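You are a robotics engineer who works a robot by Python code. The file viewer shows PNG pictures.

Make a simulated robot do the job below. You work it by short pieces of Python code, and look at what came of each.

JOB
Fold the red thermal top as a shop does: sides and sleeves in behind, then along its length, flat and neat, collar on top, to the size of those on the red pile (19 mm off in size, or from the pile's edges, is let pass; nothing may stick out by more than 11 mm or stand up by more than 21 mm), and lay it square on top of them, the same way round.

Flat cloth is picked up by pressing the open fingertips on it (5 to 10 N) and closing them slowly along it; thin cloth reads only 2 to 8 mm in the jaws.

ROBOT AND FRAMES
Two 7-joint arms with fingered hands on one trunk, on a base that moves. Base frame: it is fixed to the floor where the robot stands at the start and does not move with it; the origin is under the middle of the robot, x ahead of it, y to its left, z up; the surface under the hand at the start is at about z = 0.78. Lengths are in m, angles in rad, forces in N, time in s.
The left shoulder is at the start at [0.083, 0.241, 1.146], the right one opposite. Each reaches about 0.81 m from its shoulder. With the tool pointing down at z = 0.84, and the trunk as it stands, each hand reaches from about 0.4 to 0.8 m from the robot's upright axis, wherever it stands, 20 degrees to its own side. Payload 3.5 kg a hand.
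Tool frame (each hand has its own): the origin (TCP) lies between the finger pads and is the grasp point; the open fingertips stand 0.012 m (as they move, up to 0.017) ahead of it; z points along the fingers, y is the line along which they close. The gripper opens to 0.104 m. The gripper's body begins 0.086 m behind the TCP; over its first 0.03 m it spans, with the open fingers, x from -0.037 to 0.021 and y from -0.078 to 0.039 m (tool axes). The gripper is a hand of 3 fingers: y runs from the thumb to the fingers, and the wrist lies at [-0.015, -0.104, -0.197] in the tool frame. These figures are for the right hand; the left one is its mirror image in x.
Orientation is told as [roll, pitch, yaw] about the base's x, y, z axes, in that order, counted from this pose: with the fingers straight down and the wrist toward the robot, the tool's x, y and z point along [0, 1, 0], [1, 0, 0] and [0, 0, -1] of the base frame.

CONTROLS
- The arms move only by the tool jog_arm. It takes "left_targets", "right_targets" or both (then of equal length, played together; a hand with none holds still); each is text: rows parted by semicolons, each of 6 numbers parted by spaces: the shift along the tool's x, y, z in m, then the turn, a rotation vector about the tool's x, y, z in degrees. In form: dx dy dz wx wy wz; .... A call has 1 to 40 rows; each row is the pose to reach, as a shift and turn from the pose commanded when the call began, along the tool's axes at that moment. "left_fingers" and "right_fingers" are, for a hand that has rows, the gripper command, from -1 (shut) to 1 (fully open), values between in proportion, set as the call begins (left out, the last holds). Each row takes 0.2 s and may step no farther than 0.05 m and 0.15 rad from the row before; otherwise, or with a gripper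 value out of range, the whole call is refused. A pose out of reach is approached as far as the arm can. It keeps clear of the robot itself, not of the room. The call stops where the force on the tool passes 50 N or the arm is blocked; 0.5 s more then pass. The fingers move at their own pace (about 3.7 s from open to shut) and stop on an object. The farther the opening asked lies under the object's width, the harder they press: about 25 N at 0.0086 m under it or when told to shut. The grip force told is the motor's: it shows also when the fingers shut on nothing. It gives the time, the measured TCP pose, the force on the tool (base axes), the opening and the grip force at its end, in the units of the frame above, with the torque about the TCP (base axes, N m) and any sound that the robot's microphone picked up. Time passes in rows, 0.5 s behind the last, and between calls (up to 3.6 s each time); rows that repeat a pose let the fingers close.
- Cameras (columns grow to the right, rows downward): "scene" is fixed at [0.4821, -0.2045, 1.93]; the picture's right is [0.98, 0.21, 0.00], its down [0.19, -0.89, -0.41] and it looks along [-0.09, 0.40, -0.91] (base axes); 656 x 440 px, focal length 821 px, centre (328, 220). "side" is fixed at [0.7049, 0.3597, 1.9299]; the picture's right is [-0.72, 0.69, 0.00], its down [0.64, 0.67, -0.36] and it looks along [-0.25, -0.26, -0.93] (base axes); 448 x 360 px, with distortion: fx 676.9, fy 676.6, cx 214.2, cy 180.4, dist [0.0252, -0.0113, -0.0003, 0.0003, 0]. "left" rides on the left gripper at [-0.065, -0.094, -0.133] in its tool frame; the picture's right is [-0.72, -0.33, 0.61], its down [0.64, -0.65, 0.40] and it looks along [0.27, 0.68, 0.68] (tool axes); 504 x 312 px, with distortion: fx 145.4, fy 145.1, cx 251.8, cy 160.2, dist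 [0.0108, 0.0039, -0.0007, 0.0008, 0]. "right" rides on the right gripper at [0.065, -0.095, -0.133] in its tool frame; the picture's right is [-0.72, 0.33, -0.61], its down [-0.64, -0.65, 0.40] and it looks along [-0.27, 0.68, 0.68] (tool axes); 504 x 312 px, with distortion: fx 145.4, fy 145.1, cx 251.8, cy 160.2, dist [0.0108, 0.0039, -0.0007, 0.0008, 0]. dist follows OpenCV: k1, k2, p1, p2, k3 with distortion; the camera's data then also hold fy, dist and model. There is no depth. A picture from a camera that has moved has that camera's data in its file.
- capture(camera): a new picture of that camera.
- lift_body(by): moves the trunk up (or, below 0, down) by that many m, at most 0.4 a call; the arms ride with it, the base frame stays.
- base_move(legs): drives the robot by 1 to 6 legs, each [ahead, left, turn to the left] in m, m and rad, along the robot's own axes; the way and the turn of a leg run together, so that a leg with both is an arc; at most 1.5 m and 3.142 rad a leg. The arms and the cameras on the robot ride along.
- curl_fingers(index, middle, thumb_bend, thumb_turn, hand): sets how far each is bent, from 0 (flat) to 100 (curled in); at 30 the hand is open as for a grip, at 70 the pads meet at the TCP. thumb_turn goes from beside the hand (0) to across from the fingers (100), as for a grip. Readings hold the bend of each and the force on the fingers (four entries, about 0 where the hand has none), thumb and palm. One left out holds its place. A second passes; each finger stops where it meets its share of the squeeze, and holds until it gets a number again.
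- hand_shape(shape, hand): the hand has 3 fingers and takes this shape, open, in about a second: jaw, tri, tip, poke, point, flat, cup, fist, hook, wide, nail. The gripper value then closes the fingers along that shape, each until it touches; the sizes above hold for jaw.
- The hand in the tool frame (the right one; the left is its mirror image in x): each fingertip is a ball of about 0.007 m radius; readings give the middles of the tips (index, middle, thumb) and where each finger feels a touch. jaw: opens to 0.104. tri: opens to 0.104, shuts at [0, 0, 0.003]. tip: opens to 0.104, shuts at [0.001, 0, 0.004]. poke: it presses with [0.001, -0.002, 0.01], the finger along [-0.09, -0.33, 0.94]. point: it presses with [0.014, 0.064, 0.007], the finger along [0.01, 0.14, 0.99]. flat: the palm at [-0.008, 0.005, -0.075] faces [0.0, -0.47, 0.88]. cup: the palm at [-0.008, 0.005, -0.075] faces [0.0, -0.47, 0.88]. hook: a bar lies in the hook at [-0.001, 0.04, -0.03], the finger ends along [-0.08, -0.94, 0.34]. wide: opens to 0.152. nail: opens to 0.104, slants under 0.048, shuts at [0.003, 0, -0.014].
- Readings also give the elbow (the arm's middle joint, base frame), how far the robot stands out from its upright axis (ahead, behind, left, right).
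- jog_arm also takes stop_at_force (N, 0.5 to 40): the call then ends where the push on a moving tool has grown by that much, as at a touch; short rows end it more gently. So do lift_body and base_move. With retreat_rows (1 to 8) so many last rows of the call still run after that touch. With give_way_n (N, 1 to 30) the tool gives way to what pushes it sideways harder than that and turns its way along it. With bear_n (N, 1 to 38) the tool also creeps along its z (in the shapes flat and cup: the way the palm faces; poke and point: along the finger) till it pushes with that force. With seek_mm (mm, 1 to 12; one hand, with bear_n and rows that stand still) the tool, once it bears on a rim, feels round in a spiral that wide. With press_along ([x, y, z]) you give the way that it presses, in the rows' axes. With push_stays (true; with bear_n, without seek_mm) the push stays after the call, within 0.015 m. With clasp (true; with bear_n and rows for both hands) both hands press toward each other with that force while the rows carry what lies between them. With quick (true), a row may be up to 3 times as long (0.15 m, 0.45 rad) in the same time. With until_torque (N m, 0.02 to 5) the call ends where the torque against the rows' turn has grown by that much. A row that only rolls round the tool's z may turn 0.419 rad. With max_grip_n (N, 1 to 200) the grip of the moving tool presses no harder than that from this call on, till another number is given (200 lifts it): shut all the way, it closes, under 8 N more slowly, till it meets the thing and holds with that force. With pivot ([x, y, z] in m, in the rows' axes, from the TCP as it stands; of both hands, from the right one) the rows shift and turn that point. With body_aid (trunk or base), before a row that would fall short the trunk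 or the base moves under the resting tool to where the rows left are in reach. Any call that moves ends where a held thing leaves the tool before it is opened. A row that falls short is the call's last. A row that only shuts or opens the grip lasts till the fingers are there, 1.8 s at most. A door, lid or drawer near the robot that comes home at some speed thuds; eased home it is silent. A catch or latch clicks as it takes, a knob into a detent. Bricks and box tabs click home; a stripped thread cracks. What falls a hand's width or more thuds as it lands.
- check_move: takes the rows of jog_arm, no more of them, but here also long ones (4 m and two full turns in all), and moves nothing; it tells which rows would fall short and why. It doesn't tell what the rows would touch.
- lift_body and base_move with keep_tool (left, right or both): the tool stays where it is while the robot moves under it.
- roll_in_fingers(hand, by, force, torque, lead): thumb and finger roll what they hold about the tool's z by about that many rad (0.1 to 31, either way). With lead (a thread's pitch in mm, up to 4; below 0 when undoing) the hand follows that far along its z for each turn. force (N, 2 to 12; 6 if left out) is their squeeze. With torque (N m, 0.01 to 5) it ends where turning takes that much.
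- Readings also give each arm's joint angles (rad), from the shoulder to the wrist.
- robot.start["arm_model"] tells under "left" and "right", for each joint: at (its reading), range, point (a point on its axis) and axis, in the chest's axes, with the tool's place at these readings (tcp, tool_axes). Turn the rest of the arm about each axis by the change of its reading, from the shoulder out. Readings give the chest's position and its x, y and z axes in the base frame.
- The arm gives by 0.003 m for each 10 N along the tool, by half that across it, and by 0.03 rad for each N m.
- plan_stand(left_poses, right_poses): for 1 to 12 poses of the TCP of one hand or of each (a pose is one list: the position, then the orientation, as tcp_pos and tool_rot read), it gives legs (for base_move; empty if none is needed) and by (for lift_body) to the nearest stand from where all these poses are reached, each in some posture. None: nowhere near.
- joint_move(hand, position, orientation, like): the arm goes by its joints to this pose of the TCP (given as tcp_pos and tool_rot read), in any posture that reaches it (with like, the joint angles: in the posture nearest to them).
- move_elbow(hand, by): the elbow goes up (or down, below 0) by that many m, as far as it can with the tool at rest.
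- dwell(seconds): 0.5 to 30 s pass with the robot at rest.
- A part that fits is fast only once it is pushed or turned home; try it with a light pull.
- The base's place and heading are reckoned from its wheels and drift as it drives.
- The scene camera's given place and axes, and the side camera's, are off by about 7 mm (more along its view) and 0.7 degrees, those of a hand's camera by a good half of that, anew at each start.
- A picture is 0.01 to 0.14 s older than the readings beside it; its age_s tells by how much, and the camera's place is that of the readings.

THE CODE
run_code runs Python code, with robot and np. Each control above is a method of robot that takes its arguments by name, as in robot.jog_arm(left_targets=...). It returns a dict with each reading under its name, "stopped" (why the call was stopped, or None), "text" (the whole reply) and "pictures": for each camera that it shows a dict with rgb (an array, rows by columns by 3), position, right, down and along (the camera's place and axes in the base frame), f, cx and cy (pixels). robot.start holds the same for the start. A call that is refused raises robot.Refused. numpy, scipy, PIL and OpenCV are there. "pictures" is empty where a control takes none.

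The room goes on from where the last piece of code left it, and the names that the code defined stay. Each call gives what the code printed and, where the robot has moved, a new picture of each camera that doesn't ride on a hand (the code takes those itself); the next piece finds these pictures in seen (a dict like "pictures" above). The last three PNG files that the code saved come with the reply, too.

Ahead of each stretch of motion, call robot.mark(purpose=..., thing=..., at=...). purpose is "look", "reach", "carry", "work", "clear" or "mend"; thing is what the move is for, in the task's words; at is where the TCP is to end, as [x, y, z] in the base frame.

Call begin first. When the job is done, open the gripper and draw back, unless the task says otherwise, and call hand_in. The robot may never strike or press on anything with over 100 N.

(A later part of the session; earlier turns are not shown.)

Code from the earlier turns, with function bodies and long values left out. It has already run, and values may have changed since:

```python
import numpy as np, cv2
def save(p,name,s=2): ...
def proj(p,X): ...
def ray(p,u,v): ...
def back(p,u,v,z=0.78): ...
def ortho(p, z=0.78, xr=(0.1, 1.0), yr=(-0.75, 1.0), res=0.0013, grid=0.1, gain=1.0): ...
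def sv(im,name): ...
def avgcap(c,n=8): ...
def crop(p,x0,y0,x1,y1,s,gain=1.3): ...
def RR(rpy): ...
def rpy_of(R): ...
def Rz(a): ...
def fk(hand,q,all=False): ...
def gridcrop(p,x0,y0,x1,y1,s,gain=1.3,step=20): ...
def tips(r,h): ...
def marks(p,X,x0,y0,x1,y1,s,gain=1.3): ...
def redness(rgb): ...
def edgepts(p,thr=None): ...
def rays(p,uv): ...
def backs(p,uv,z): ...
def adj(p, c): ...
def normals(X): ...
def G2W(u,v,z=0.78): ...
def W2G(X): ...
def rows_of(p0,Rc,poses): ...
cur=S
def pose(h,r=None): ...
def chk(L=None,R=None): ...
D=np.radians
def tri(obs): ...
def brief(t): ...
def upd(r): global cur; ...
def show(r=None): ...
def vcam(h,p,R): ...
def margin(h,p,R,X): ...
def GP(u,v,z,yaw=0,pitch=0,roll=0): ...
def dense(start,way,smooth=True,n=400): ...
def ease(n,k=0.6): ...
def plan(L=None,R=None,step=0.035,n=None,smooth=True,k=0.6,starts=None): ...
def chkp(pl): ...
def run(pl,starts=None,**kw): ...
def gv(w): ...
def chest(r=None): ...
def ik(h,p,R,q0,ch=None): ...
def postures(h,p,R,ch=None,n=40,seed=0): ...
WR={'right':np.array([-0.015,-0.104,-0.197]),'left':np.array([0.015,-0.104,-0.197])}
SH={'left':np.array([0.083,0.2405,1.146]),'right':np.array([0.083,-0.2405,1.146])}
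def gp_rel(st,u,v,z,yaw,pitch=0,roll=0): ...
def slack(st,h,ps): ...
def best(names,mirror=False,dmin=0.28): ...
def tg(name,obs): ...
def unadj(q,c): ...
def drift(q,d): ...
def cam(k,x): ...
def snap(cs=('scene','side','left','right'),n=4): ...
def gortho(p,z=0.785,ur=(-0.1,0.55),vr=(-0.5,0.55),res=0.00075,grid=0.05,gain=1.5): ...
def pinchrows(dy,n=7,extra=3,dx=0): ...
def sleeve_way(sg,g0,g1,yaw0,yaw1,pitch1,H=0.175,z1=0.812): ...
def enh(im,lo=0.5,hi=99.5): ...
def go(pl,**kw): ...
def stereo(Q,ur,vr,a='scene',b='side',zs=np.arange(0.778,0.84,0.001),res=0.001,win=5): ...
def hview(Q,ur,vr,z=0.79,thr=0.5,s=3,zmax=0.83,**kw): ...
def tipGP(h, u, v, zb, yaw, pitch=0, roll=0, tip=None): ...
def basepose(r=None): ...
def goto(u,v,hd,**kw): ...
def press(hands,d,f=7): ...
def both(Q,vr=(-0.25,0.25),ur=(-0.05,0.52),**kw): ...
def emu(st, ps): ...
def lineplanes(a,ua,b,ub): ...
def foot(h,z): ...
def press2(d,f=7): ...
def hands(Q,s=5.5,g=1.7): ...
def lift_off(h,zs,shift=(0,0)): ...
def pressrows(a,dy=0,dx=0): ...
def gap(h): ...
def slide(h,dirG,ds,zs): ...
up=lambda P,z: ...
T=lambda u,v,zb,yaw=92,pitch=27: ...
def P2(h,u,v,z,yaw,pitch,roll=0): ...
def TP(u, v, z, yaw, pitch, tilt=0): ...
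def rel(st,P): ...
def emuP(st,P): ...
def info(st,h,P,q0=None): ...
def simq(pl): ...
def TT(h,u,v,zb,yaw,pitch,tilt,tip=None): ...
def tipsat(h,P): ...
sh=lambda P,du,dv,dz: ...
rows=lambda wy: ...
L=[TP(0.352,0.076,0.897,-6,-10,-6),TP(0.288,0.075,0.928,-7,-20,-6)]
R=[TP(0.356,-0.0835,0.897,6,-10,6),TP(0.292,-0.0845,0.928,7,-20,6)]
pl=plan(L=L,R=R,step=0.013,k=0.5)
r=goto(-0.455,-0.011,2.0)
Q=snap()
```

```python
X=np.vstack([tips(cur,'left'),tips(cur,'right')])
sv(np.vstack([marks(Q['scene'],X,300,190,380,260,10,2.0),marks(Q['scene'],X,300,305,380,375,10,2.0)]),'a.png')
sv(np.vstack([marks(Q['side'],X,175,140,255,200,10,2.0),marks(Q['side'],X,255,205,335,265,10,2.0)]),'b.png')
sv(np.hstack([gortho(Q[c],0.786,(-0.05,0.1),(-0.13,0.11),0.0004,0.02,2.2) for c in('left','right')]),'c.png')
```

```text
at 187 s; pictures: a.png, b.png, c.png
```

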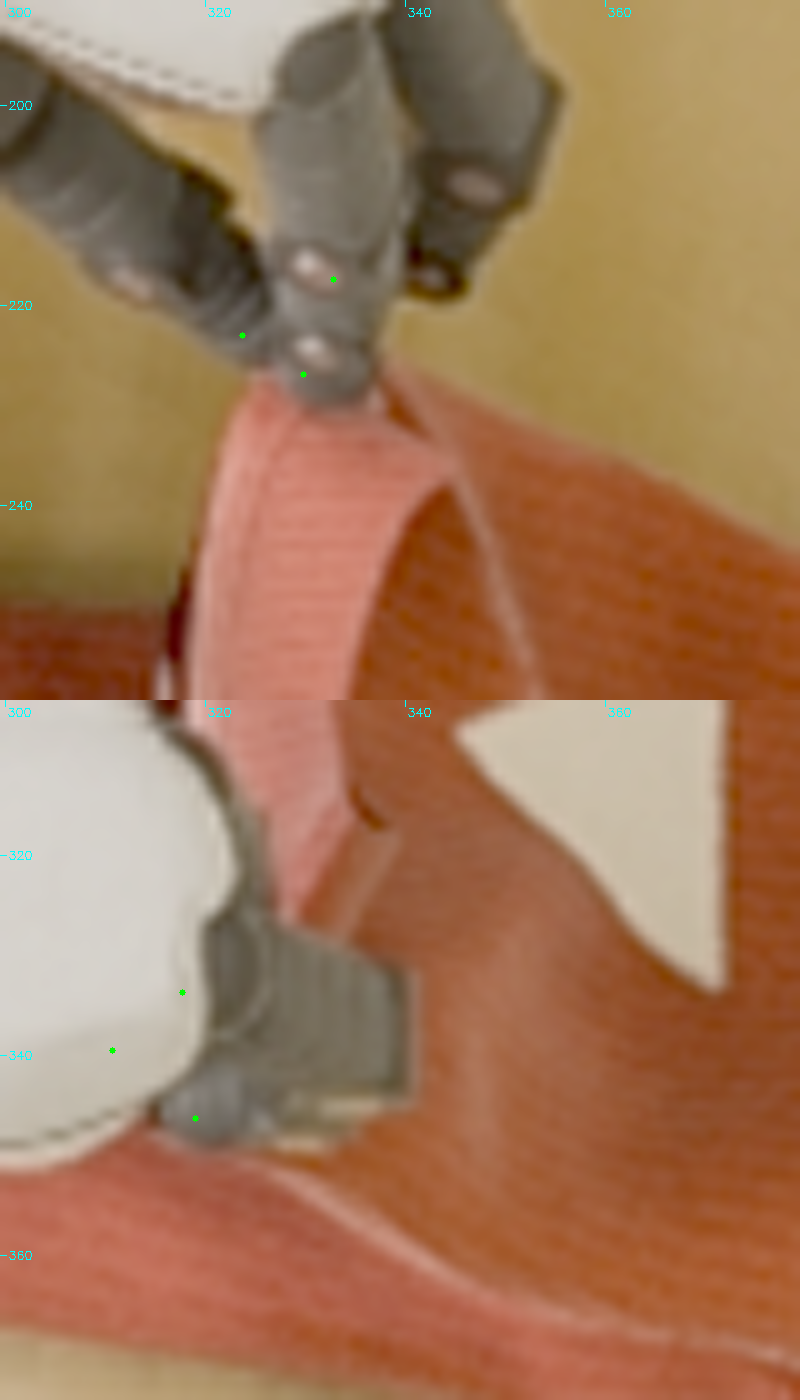

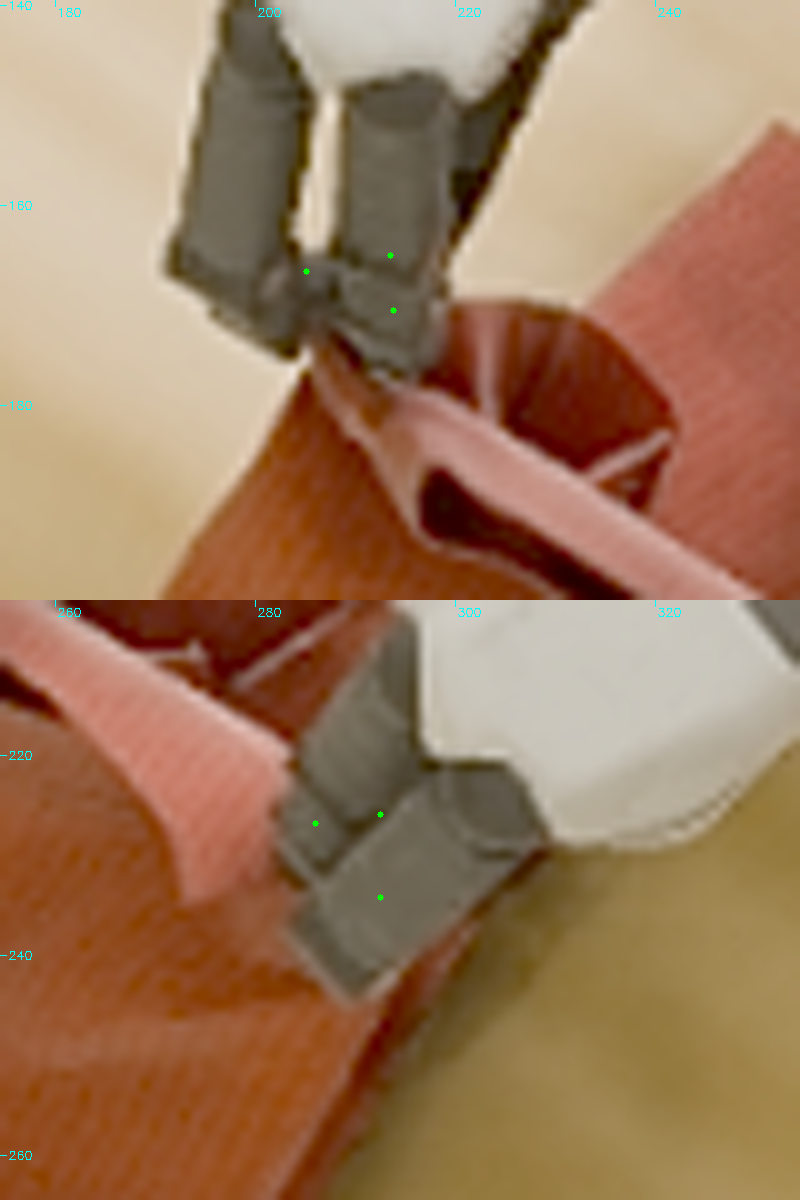

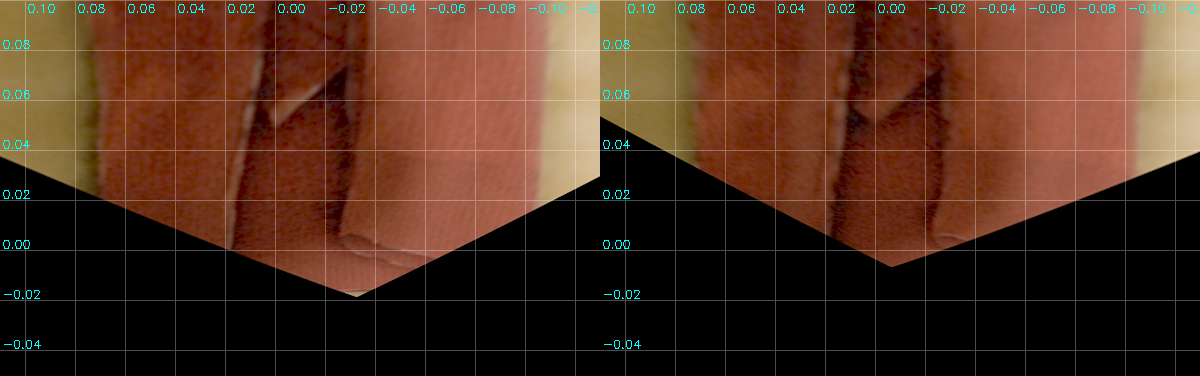

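```python
L=[TP(0.055,0.0635,0.890,-7,-32,-6),TP(0.018,0.065,0.843,-8,-42,-6),TP(0.006,0.065,0.817,-8,-45,-6)]
R=[TP(0.059,-0.096,0.890,7,-32,6),TP(0.023,-0.0945,0.841,8,-42,6),TP(0.012,-0.0945,0.814,8,-45,6)]
pl=plan(L=L,R=R,step=0.011)
print(len(pl['left'])); simq(pl)
robot.mark(purpose='work',thing='collar half of the red thermal top',at=[float(x) for x in R[-1][0]])
r=go(pl)
Q=snap()
sv(np.hstack([gridcrop(Q['left'],200,60,460,312,3,2.0),gridcrop(Q['right'],44,60,304,312,3,2.0)]),'b.png')
sv(both(Q,vr=(-0.15,0.13),ur=(-0.07,0.26),z=0.80,res=0.0004,grid=0.02),'a.png')
sv(hview(Q,(-0.04,0.26),(-0.13,0.11),s=3,zmax=0.85,zs=np.arange(0.778,0.86,0.001)),'c.png')
for h in('left','right'): print(h,gap(h))
```

```text
14
left maxerr 0.0 end [ 0.31  0.57 -1.05  2.11 -0.93 -0.9   1.43] q6 range -1.39 -0.9
right maxerr 0.0 end [ 1.03  0.71 -1.89  2.13 -0.82 -1.43  1.92] q6 range -1.43 -1.25
t 191.1 stopped None base [-0.1545, 0.1008, 0.121] chest [-0.0952, 0.1072, 1.1505]
  left [0.2956 0.2181 0.8168] G [0.0065 0.0648] rot [ -5.7 -44.8  -2.8] F [1.7, -0.5, 0.0] w 0.0 gf 25.1 ff [0.0, 0.0, 0.1, 0.0, 0.0, 0.1]
  right [0.3157 0.0595 0.8134] G [ 0.0121 -0.095 ] rot [  6.2 -44.8  13. ] F [-0.7, -1.3, 1.7] w 0.0 gf 25.3 ff [0.0, 0.0, 0.0, 0.0, 0.0, 0.0]
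left [0.0115 0.0143]
right [0.0116 0.0142]
at 191 s; pictures: scene, side, b.png, a.png, c.png
```

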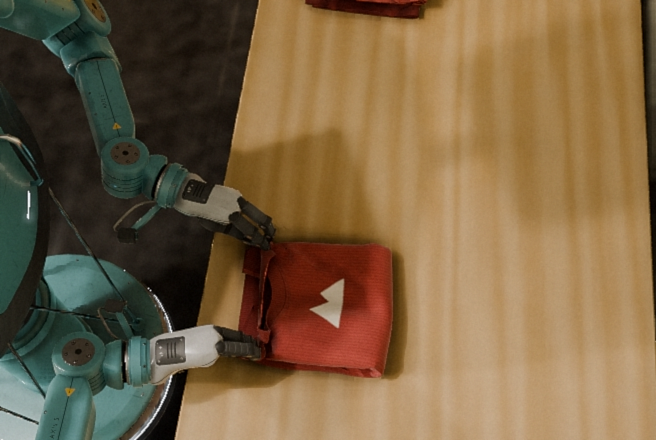

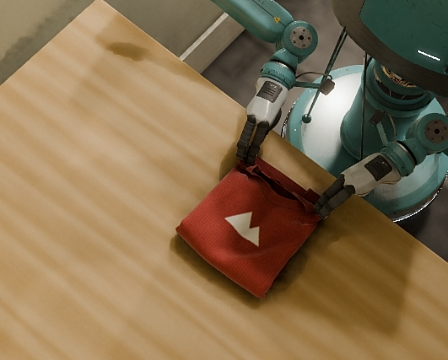

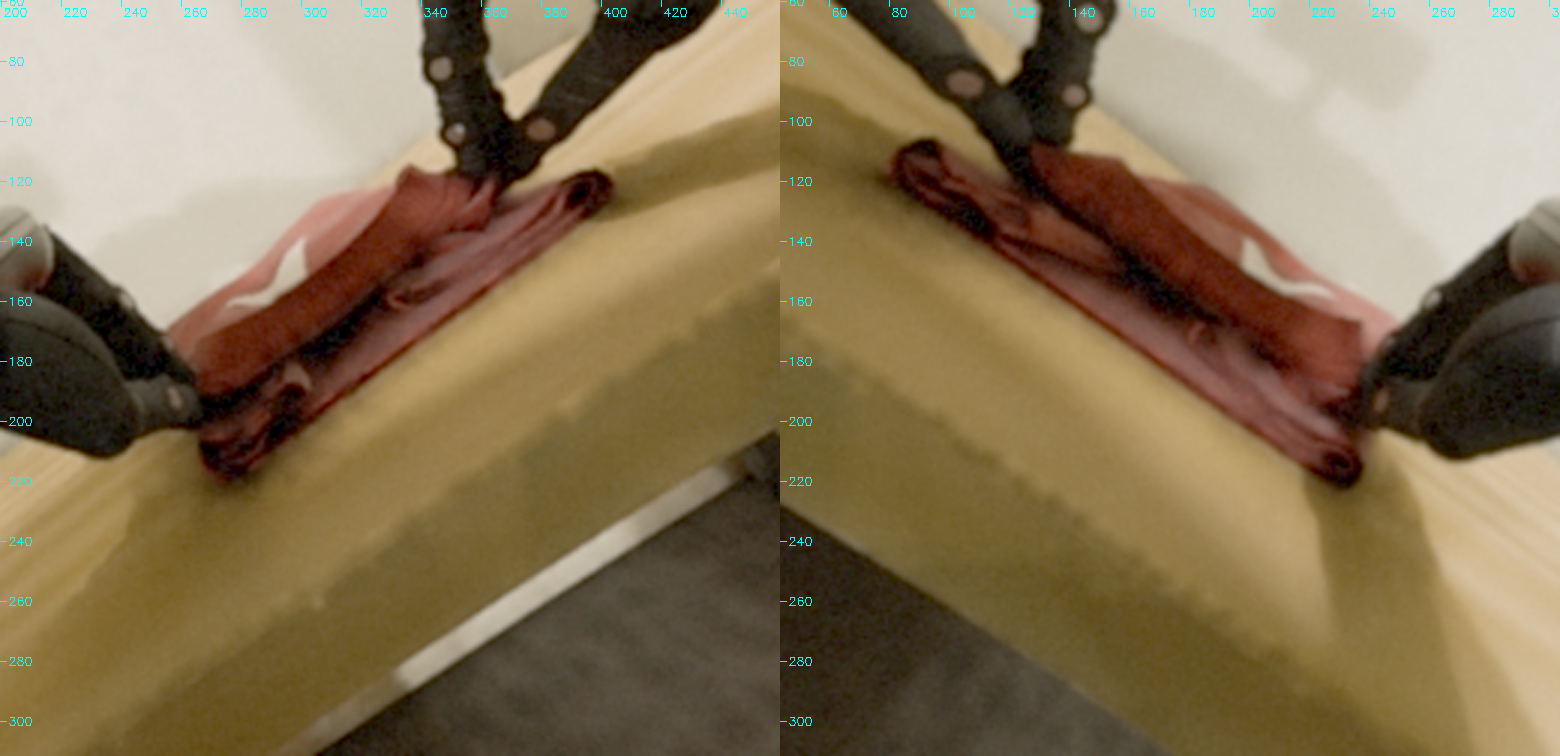

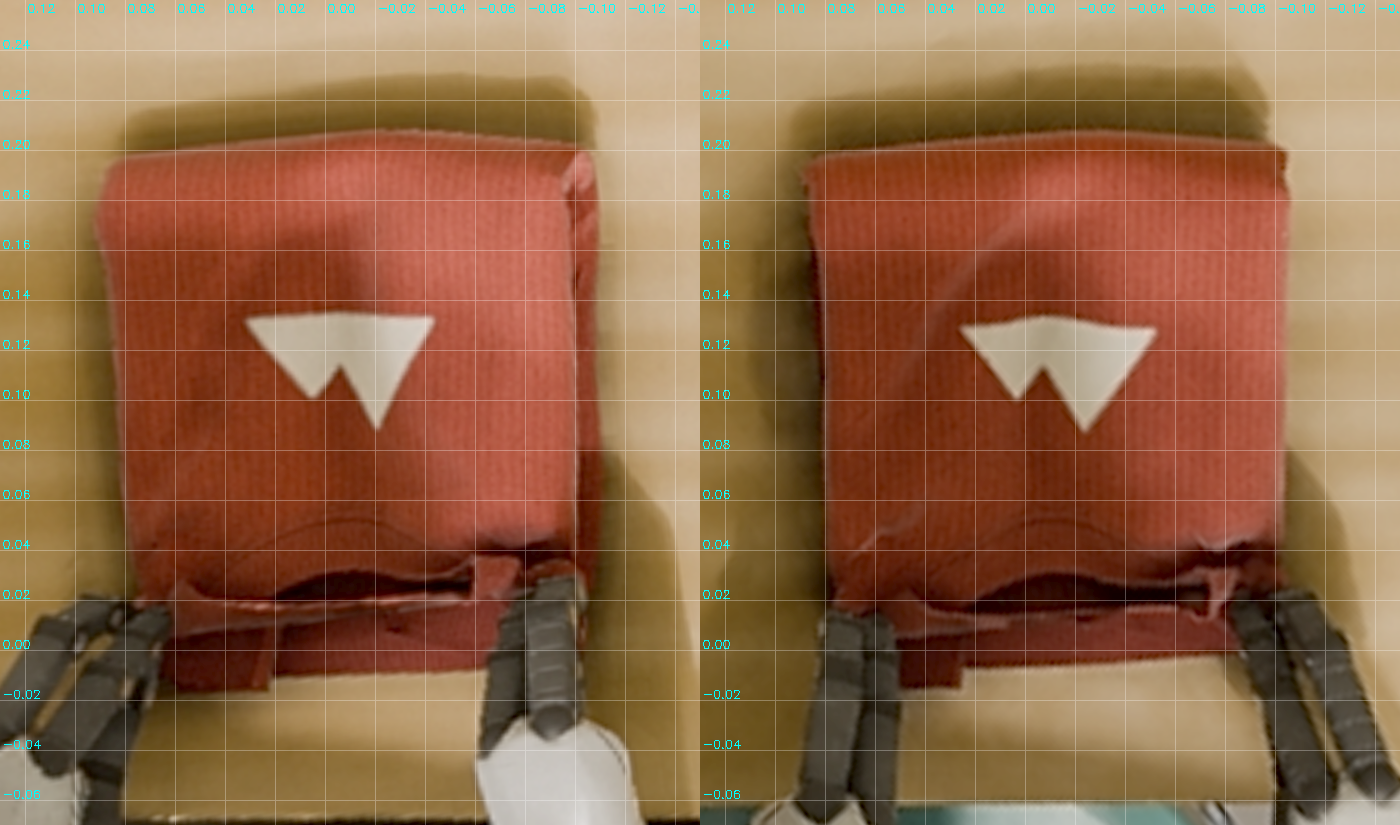

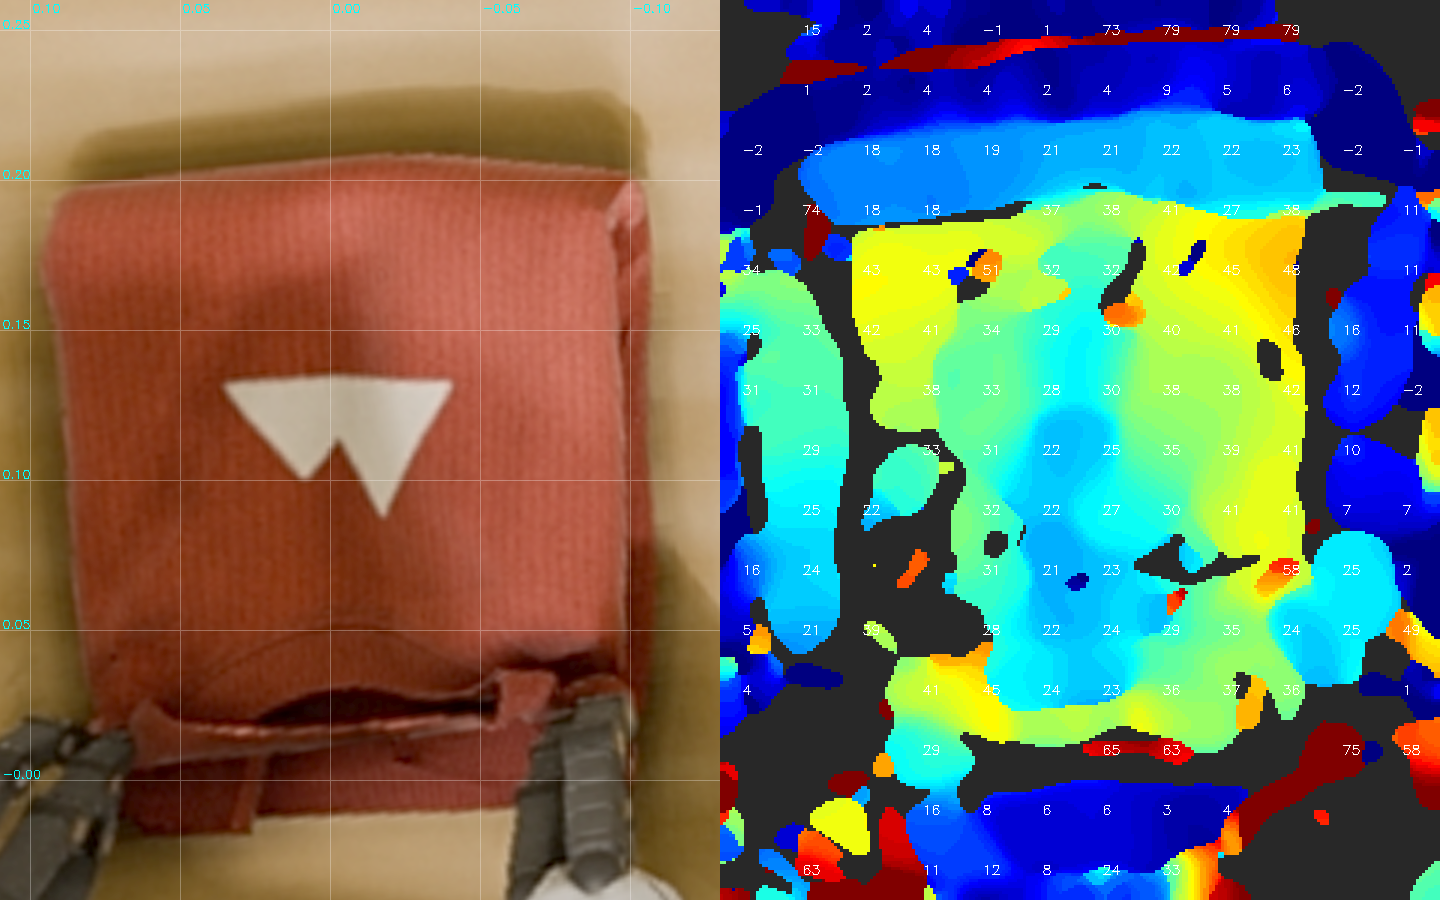

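```python
pL=pose('left'); pR=pose('right')
du=[0,0,0,-0.003,-0.009,-0.017,-0.026,-0.035,-0.043,-0.049,-0.053,-0.055]
dz=[0,0.001,0.002,0.002,0.002,0.002,0.003,0.006,0.014,0.028,0.044,0.055]
pl={'left':[sh(pL,a,0,b) for a,b in zip(du,dz)],'right':[sh(pR,a,0,b) for a,b in zip(du,dz)]}
robot.mark(purpose='clear',thing='shoulders of the red thermal top',at=[float(x) for x in pl['right'][-1][0]])
r=go(pl,left_fingers=gv(0.014),right_fingers=gv(0.014))
Q=snap()
sv(np.hstack([gridcrop(Q['left'],200,90,430,290,3.3,2.0),gridcrop(Q['right'],74,90,304,290,3.3,2.0)]),'b.png')
sv(both(Q,vr=(-0.15,0.13),ur=(-0.07,0.26),z=0.80,res=0.0004,grid=0.02),'a.png')
sv(hview(Q,(-0.04,0.26),(-0.13,0.11),s=3,zmax=0.85,zs=np.arange(0.778,0.86,0.001)),'c.png')
```

```text
t 194.6 stopped None base [-0.1545, 0.1008, 0.121] chest [-0.0954, 0.1072, 1.151]
  left [0.2401 0.2137 0.8712] G [-0.0492  0.0654] rot [ -5.7 -44.8  -2.9] F [1.8, -0.2, -0.5] w 0.0146 gf 0.0 ff [0.0, 0.1, 0.0, 0.1, 0.1, 0.1]
  right [0.2609 0.0543 0.8688] G [-0.0429 -0.0952] rot [  6.1 -44.8  13. ] F [-0.4, -0.8, 1.1] w 0.0139 gf 0.1 ff [0.0, 0.1, 0.0, 0.0, 0.1, 0.0]
at 195 s; pictures: scene, side, b.png, a.png, c.png
```

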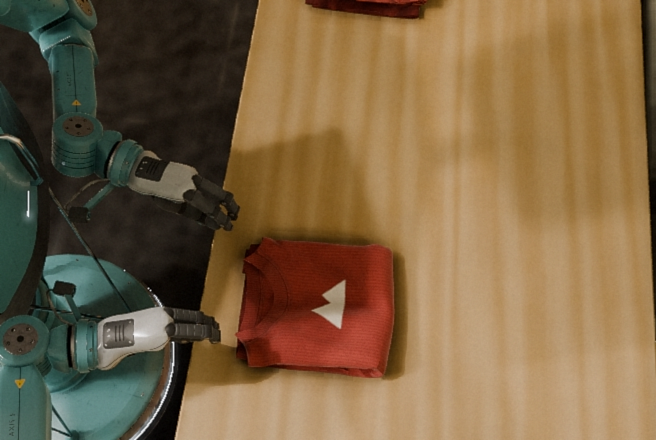

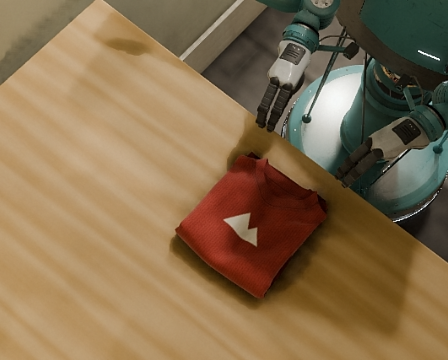

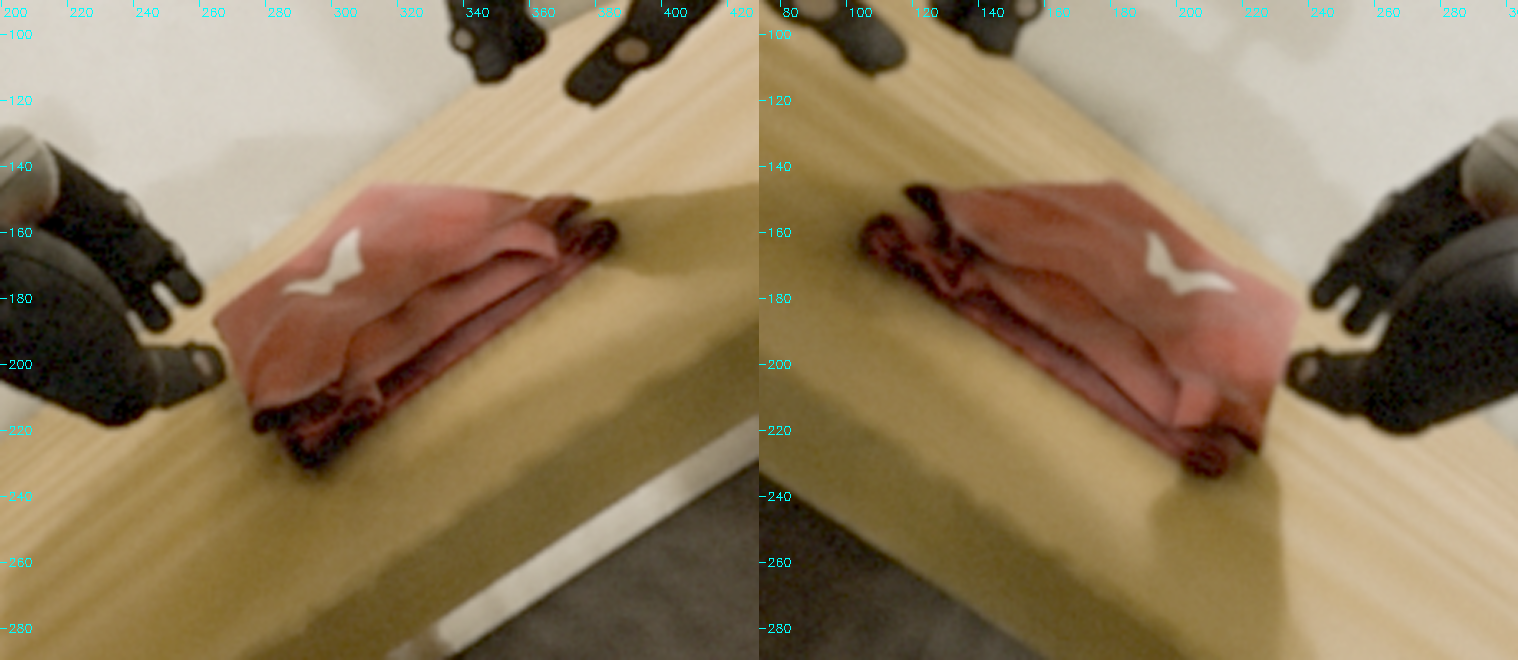

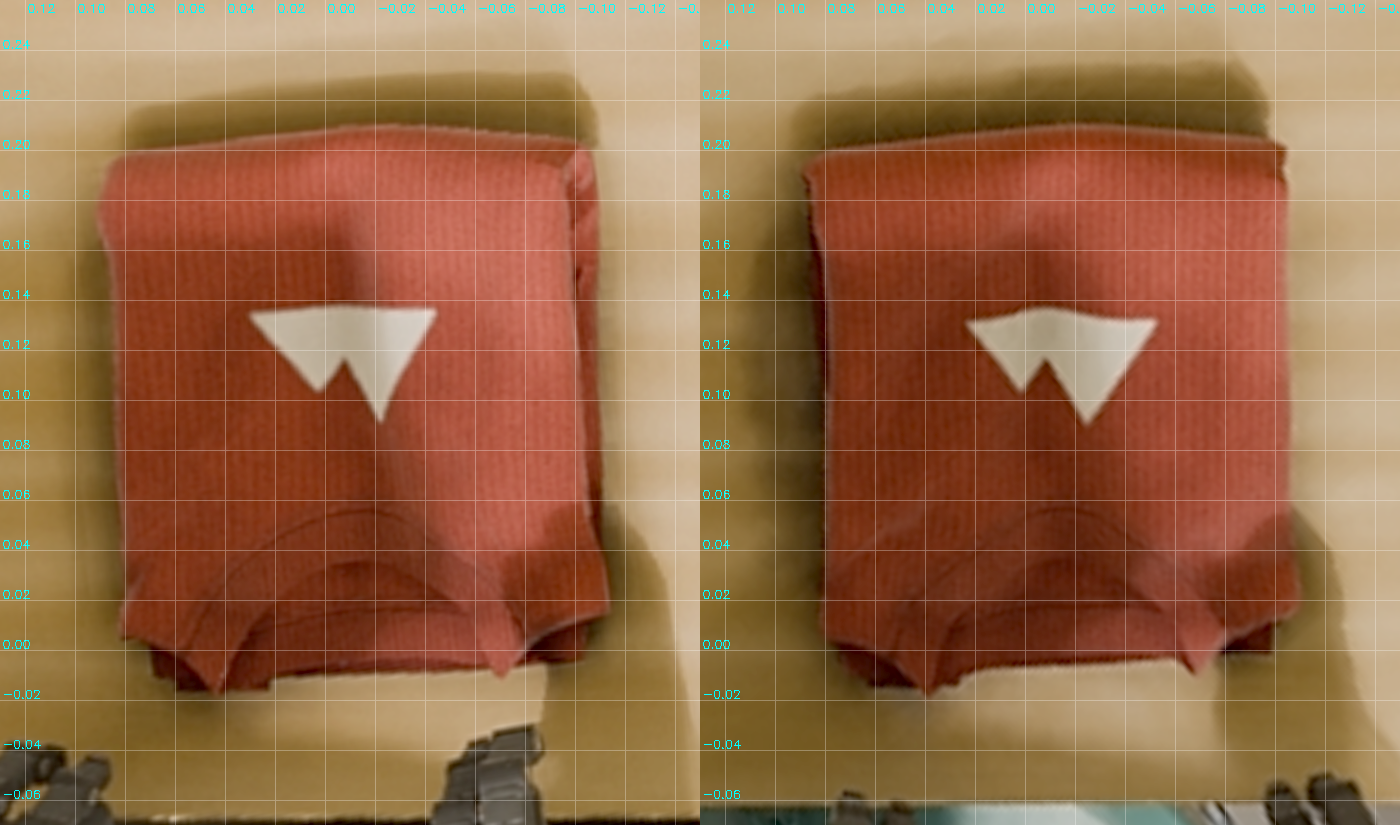

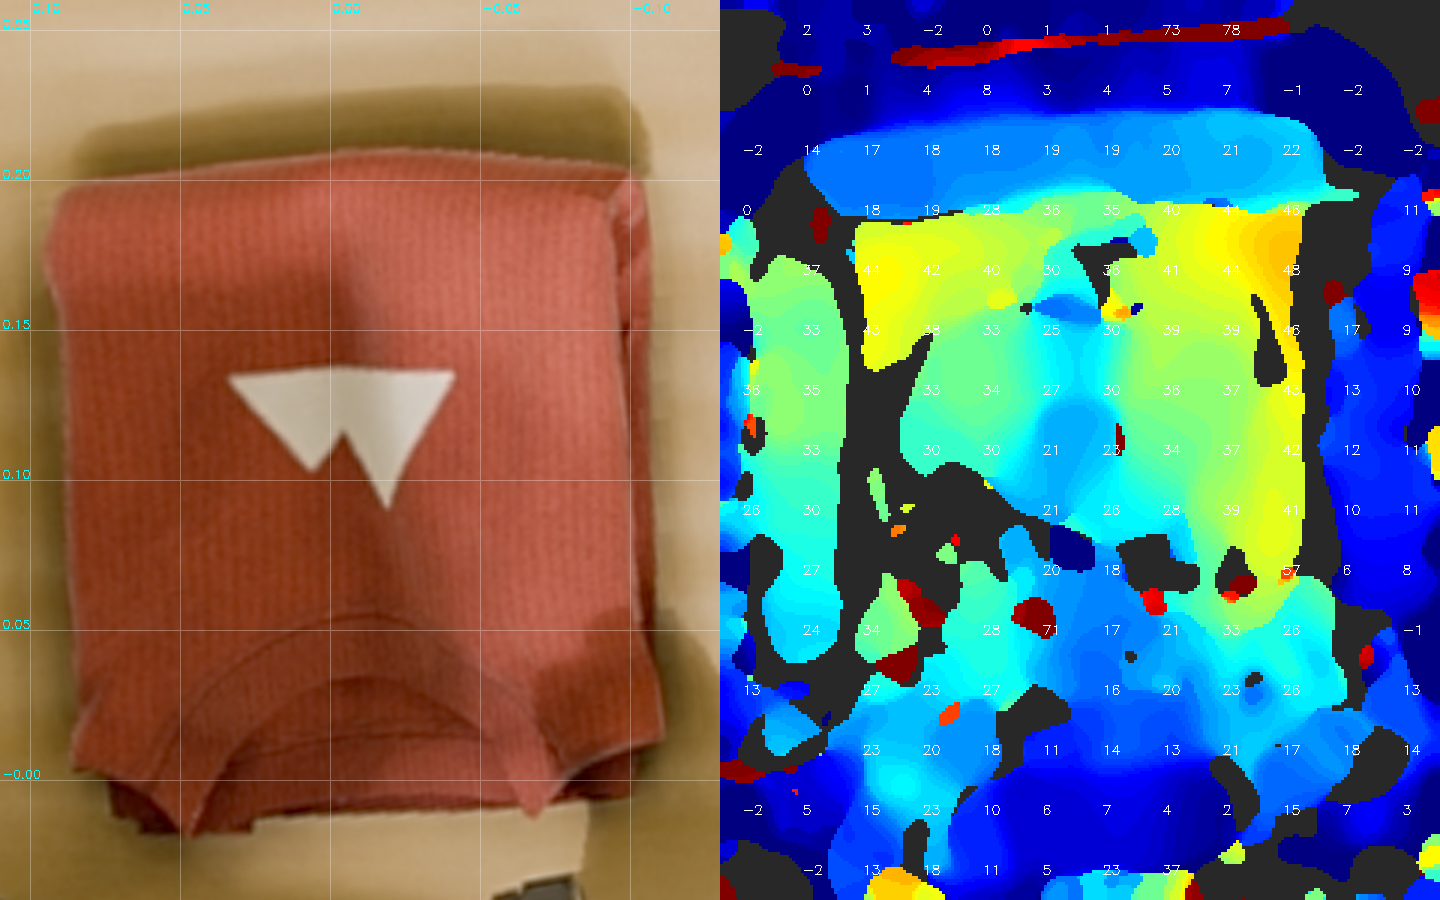

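```python
print(cur['text'])
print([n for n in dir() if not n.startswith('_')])
```

```text
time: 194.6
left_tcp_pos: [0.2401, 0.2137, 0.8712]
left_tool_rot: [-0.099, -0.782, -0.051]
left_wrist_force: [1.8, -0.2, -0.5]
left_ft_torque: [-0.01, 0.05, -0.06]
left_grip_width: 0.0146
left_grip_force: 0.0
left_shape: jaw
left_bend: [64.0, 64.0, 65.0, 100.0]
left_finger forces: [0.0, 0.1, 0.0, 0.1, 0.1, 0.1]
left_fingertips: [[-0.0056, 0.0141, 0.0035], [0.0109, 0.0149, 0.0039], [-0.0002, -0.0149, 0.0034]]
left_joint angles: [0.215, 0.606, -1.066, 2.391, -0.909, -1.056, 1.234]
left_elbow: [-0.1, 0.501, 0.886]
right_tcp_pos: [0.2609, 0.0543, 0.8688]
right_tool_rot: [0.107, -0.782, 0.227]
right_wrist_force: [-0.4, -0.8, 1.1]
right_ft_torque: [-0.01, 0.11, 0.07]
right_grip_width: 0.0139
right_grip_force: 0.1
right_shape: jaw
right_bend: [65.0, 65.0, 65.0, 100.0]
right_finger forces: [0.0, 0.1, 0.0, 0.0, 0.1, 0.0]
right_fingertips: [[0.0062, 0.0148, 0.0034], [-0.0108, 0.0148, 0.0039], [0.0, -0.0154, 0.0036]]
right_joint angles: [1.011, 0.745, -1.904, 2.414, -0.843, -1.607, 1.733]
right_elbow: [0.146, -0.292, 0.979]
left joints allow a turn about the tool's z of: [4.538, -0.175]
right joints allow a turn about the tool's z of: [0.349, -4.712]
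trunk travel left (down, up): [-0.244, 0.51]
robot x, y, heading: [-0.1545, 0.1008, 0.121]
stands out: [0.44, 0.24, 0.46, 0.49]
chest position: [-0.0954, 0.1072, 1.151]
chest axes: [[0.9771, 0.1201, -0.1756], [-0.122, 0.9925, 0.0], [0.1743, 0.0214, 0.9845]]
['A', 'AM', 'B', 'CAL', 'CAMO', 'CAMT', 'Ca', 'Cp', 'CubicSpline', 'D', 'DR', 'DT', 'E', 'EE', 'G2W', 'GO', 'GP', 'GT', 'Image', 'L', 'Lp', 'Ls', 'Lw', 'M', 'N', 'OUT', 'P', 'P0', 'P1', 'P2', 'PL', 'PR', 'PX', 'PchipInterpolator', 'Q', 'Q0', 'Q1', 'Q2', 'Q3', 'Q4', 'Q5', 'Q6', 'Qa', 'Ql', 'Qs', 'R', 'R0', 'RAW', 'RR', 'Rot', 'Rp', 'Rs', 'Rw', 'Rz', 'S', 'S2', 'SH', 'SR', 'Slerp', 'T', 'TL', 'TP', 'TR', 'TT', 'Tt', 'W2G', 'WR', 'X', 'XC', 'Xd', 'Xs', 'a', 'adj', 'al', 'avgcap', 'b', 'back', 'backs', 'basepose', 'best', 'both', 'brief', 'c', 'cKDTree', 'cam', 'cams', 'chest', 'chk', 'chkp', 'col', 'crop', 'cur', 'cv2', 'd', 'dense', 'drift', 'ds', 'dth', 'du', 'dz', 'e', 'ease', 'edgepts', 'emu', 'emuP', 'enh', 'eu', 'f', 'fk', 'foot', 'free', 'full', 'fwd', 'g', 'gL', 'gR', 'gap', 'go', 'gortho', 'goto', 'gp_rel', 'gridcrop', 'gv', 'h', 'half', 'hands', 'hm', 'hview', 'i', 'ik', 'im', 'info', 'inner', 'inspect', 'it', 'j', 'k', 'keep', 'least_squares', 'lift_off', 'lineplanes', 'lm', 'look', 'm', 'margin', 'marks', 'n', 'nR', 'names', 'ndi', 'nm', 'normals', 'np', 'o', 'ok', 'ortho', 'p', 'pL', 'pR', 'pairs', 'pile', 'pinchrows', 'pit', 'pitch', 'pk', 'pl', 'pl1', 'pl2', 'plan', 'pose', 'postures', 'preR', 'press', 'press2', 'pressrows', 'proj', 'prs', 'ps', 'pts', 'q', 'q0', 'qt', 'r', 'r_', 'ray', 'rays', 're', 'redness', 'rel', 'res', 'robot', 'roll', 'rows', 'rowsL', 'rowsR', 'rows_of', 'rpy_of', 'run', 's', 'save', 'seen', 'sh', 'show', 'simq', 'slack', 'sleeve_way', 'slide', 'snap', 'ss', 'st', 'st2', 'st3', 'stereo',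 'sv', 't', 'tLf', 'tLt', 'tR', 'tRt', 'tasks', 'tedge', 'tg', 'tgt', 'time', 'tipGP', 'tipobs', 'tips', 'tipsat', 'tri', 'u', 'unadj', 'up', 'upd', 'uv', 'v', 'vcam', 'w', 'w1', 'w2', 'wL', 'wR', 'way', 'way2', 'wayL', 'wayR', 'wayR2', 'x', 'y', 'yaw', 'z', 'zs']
at 195 s; pictures: none, as the robot has not moved
```

```python
Q=snap(n=8)
sv(gridcrop(Q['right'],0,0,504,312,3,1.5),'a.png')
sv(gridcrop(Q['left'],0,0,504,312,3,1.5),'b.png')
```

```text
at 195 s; pictures: a.png, b.png
```

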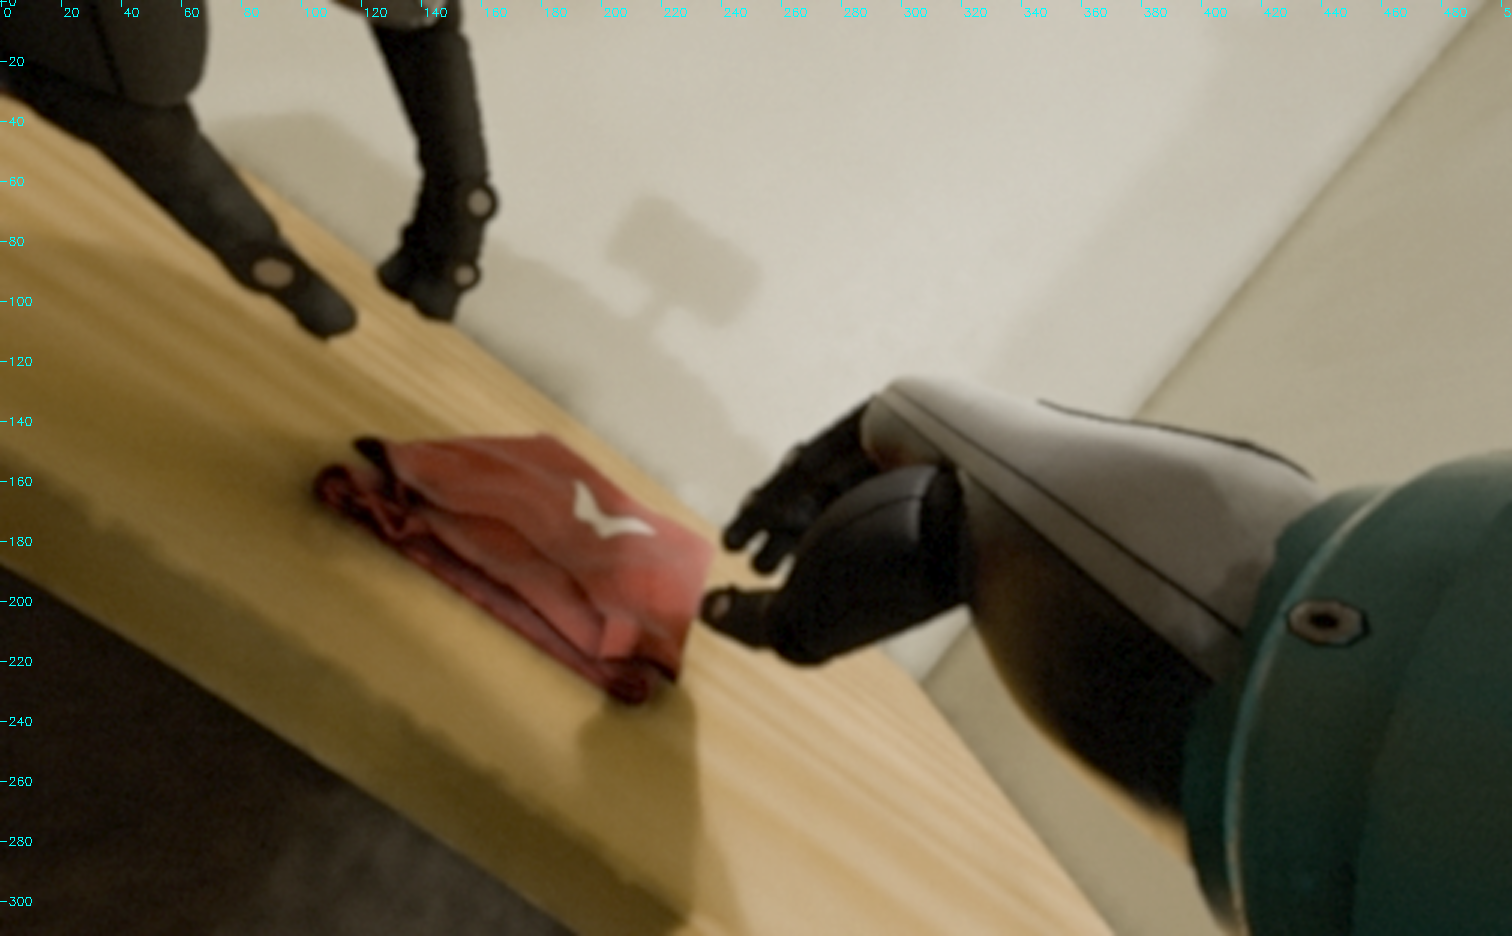

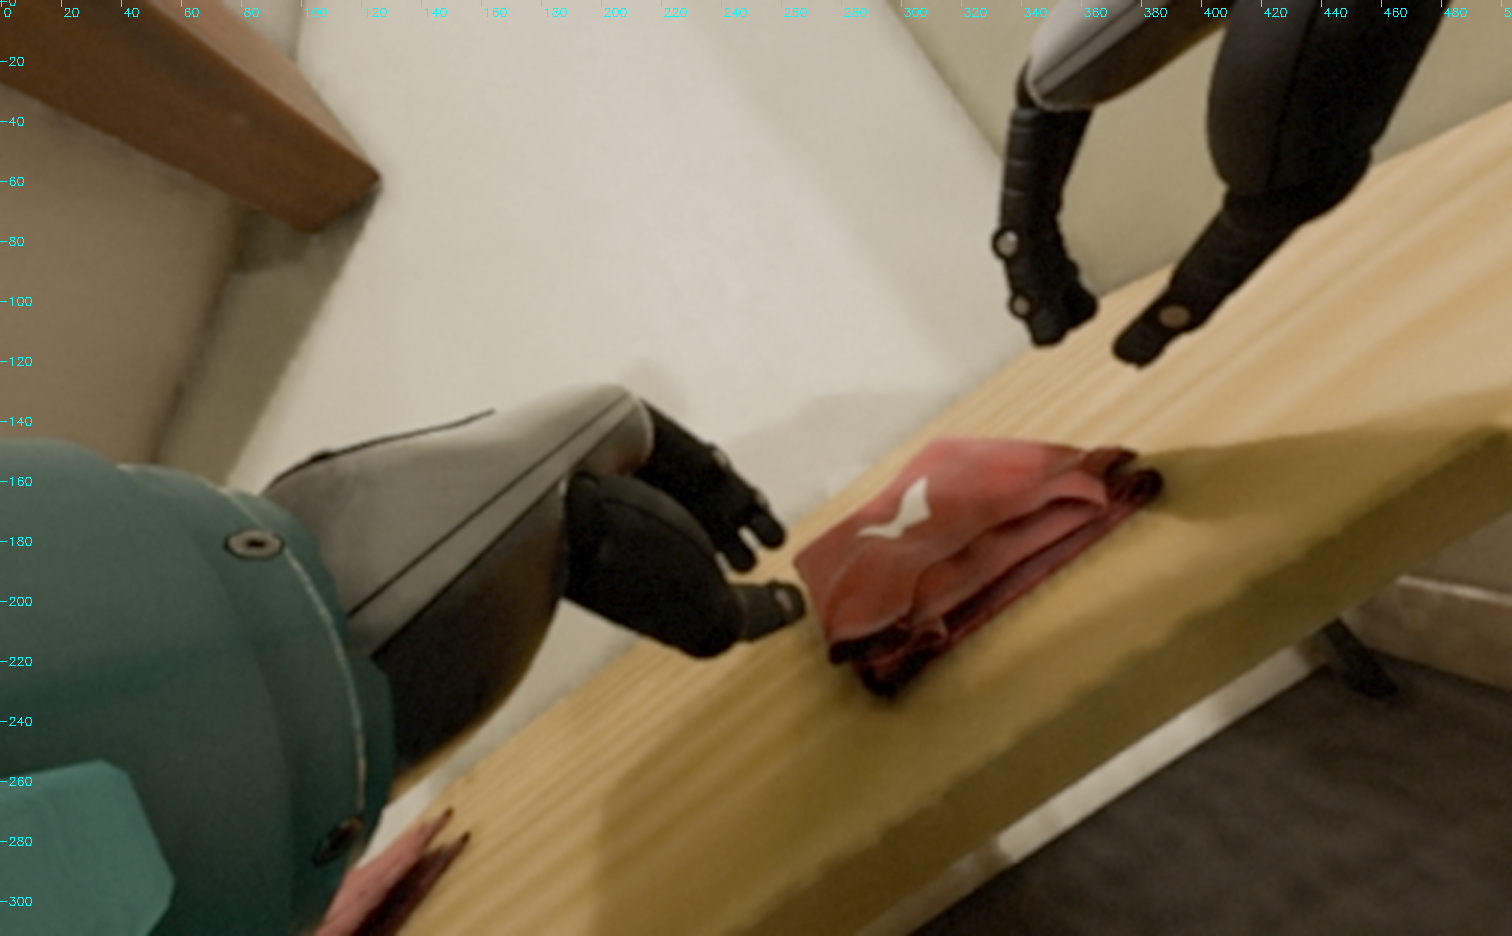

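```python
def pair(uc,vc,z,ang,pitch,half=0.067,yo=4,tilt=12):
    a=D(ang); n=np.array([-np.sin(a),np.cos(a)])
    l=np.array([uc,vc])+half*n; r_=np.array([uc,vc])-half*n
    return {'left':TP(l[0],l[1],z,ang-yo,pitch,-tilt),'right':TP(r_[0],r_[1],z,ang+yo,pitch,tilt)}
keys=[pair(0.113,0.53,1.075,90,30),pair(0.113,0.62,0.98,90,38),pair(0.113,0.705,0.865,90,46),pair(0.113,0.74,0.87,90,46)]
seed={'left':np.array([1.36,0.37,-1.41,1.33,1.45,-1.43,0.97]),'right':np.array([1.33,0.45,-1.39,1.42,1.43,-1.43,1.04])}
def evalst(st,by,verbose=False):
    worst=1; ev=0; out=[]
    for K in keys:
        for h in K:
            P=(K[h][0]-[0,0,by],K[h][1]); p,R=rel(st,P); w=p+R@WR[h]; d=np.linalg.norm(w-SH[h]); sg=1 if h=='left' else -1
            cross=np.clip(0.2-sg*w[1],0,1); tor=w[0]-(0.2+0.35*cross)
            worst=min(worst,0.572-d,tor)
            if verbose:
                Pe=emuP(st,P); q,e,pts=ik(h,Pe[0],Pe[1],seed[h]); b=basepose(); el=Rz(D(st[2]))@Rz(-b[2])@(pts[3]-[b[0],b[1],0])+[st[0],st[1],by]
                print(h,'d',round(d,3),'tor',round(tor,3),'q',q.round(2),'e',round(e,4),'elbowG',el.round(3))
    return worst
res=[]
for by in (0,0.1,0.2):
    for v in np.arange(0.25,0.62,0.02):
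        for hd in range(20,75,5):
            for u in(-0.29,-0.32):
                res.append((evalst((u,v,hd),by),by,u,round(v,2),hd))
res.sort(reverse=True)
for x in res[:25]: print(np.round(x,3))
```

```text
[-1.7e-02  0.0e+00 -2.9e-01  3.7e-01  5.5e+01]
[-1.8e-02  0.0e+00 -2.9e-01  3.9e-01  5.0e+01]
[-1.8e-02  0.0e+00 -3.2e-01  3.3e-01  6.5e+01]
[-1.8e-02  0.0e+00 -2.9e-01  3.5e-01  6.0e+01]
[-1.9e-02  0.0e+00 -2.9e-01  4.1e-01  4.5e+01]
[-2.0e-02  0.0e+00 -2.9e-01  3.3e-01  6.5e+01]
[-2.1e-02  0.0e+00 -2.9e-01  3.1e-01  6.5e+01]
[-2.1e-02  0.0e+00 -3.2e-01  3.5e-01  6.0e+01]
[-2.3e-02  0.0e+00 -3.2e-01  4.5e-01  4.0e+01]
[-2.3e-02  0.0e+00 -3.2e-01  4.3e-01  4.5e+01]
[-2.4e-02  1.0e-01 -2.9e-01  3.3e-01  6.5e+01]
[-2.4e-02  0.0e+00 -2.9e-01  3.3e-01  6.0e+01]
[-2.4e-02  0.0e+00 -2.9e-01  4.3e-01  4.0e+01]
[-2.4e-02  0.0e+00 -2.9e-01  3.1e-01  7.0e+01]
[-2.5e-02  0.0e+00 -3.2e-01  3.7e-01  5.5e+01]
[-2.6e-02  0.0e+00 -3.2e-01  4.1e-01  5.0e+01]
[-2.7e-02  1.0e-01 -2.9e-01  3.5e-01  6.0e+01]
[-2.8e-02  0.0e+00 -2.9e-01  3.5e-01  5.5e+01]
[-0.028  0.    -0.32   0.53  25.   ]
[-2.9e-02  0.0e+00 -3.2e-01  4.7e-01  3.5e+01]
[-2.9e-02  0.0e+00 -2.9e-01  4.5e-01  3.5e+01]
[-2.9e-02  1.0e-01 -3.2e-01  3.9e-01  5.5e+01]
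[-2.9e-02  0.0e+00 -3.2e-01  3.9e-01  5.5e+01]
[-3.0e-02  0.0e+00 -3.2e-01  3.9e-01  5.0e+01]
[-3.0e-02  1.0e-01 -2.9e-01  3.7e-01  5.5e+01]
at 195 s; pictures: none, as the robot has not moved
```

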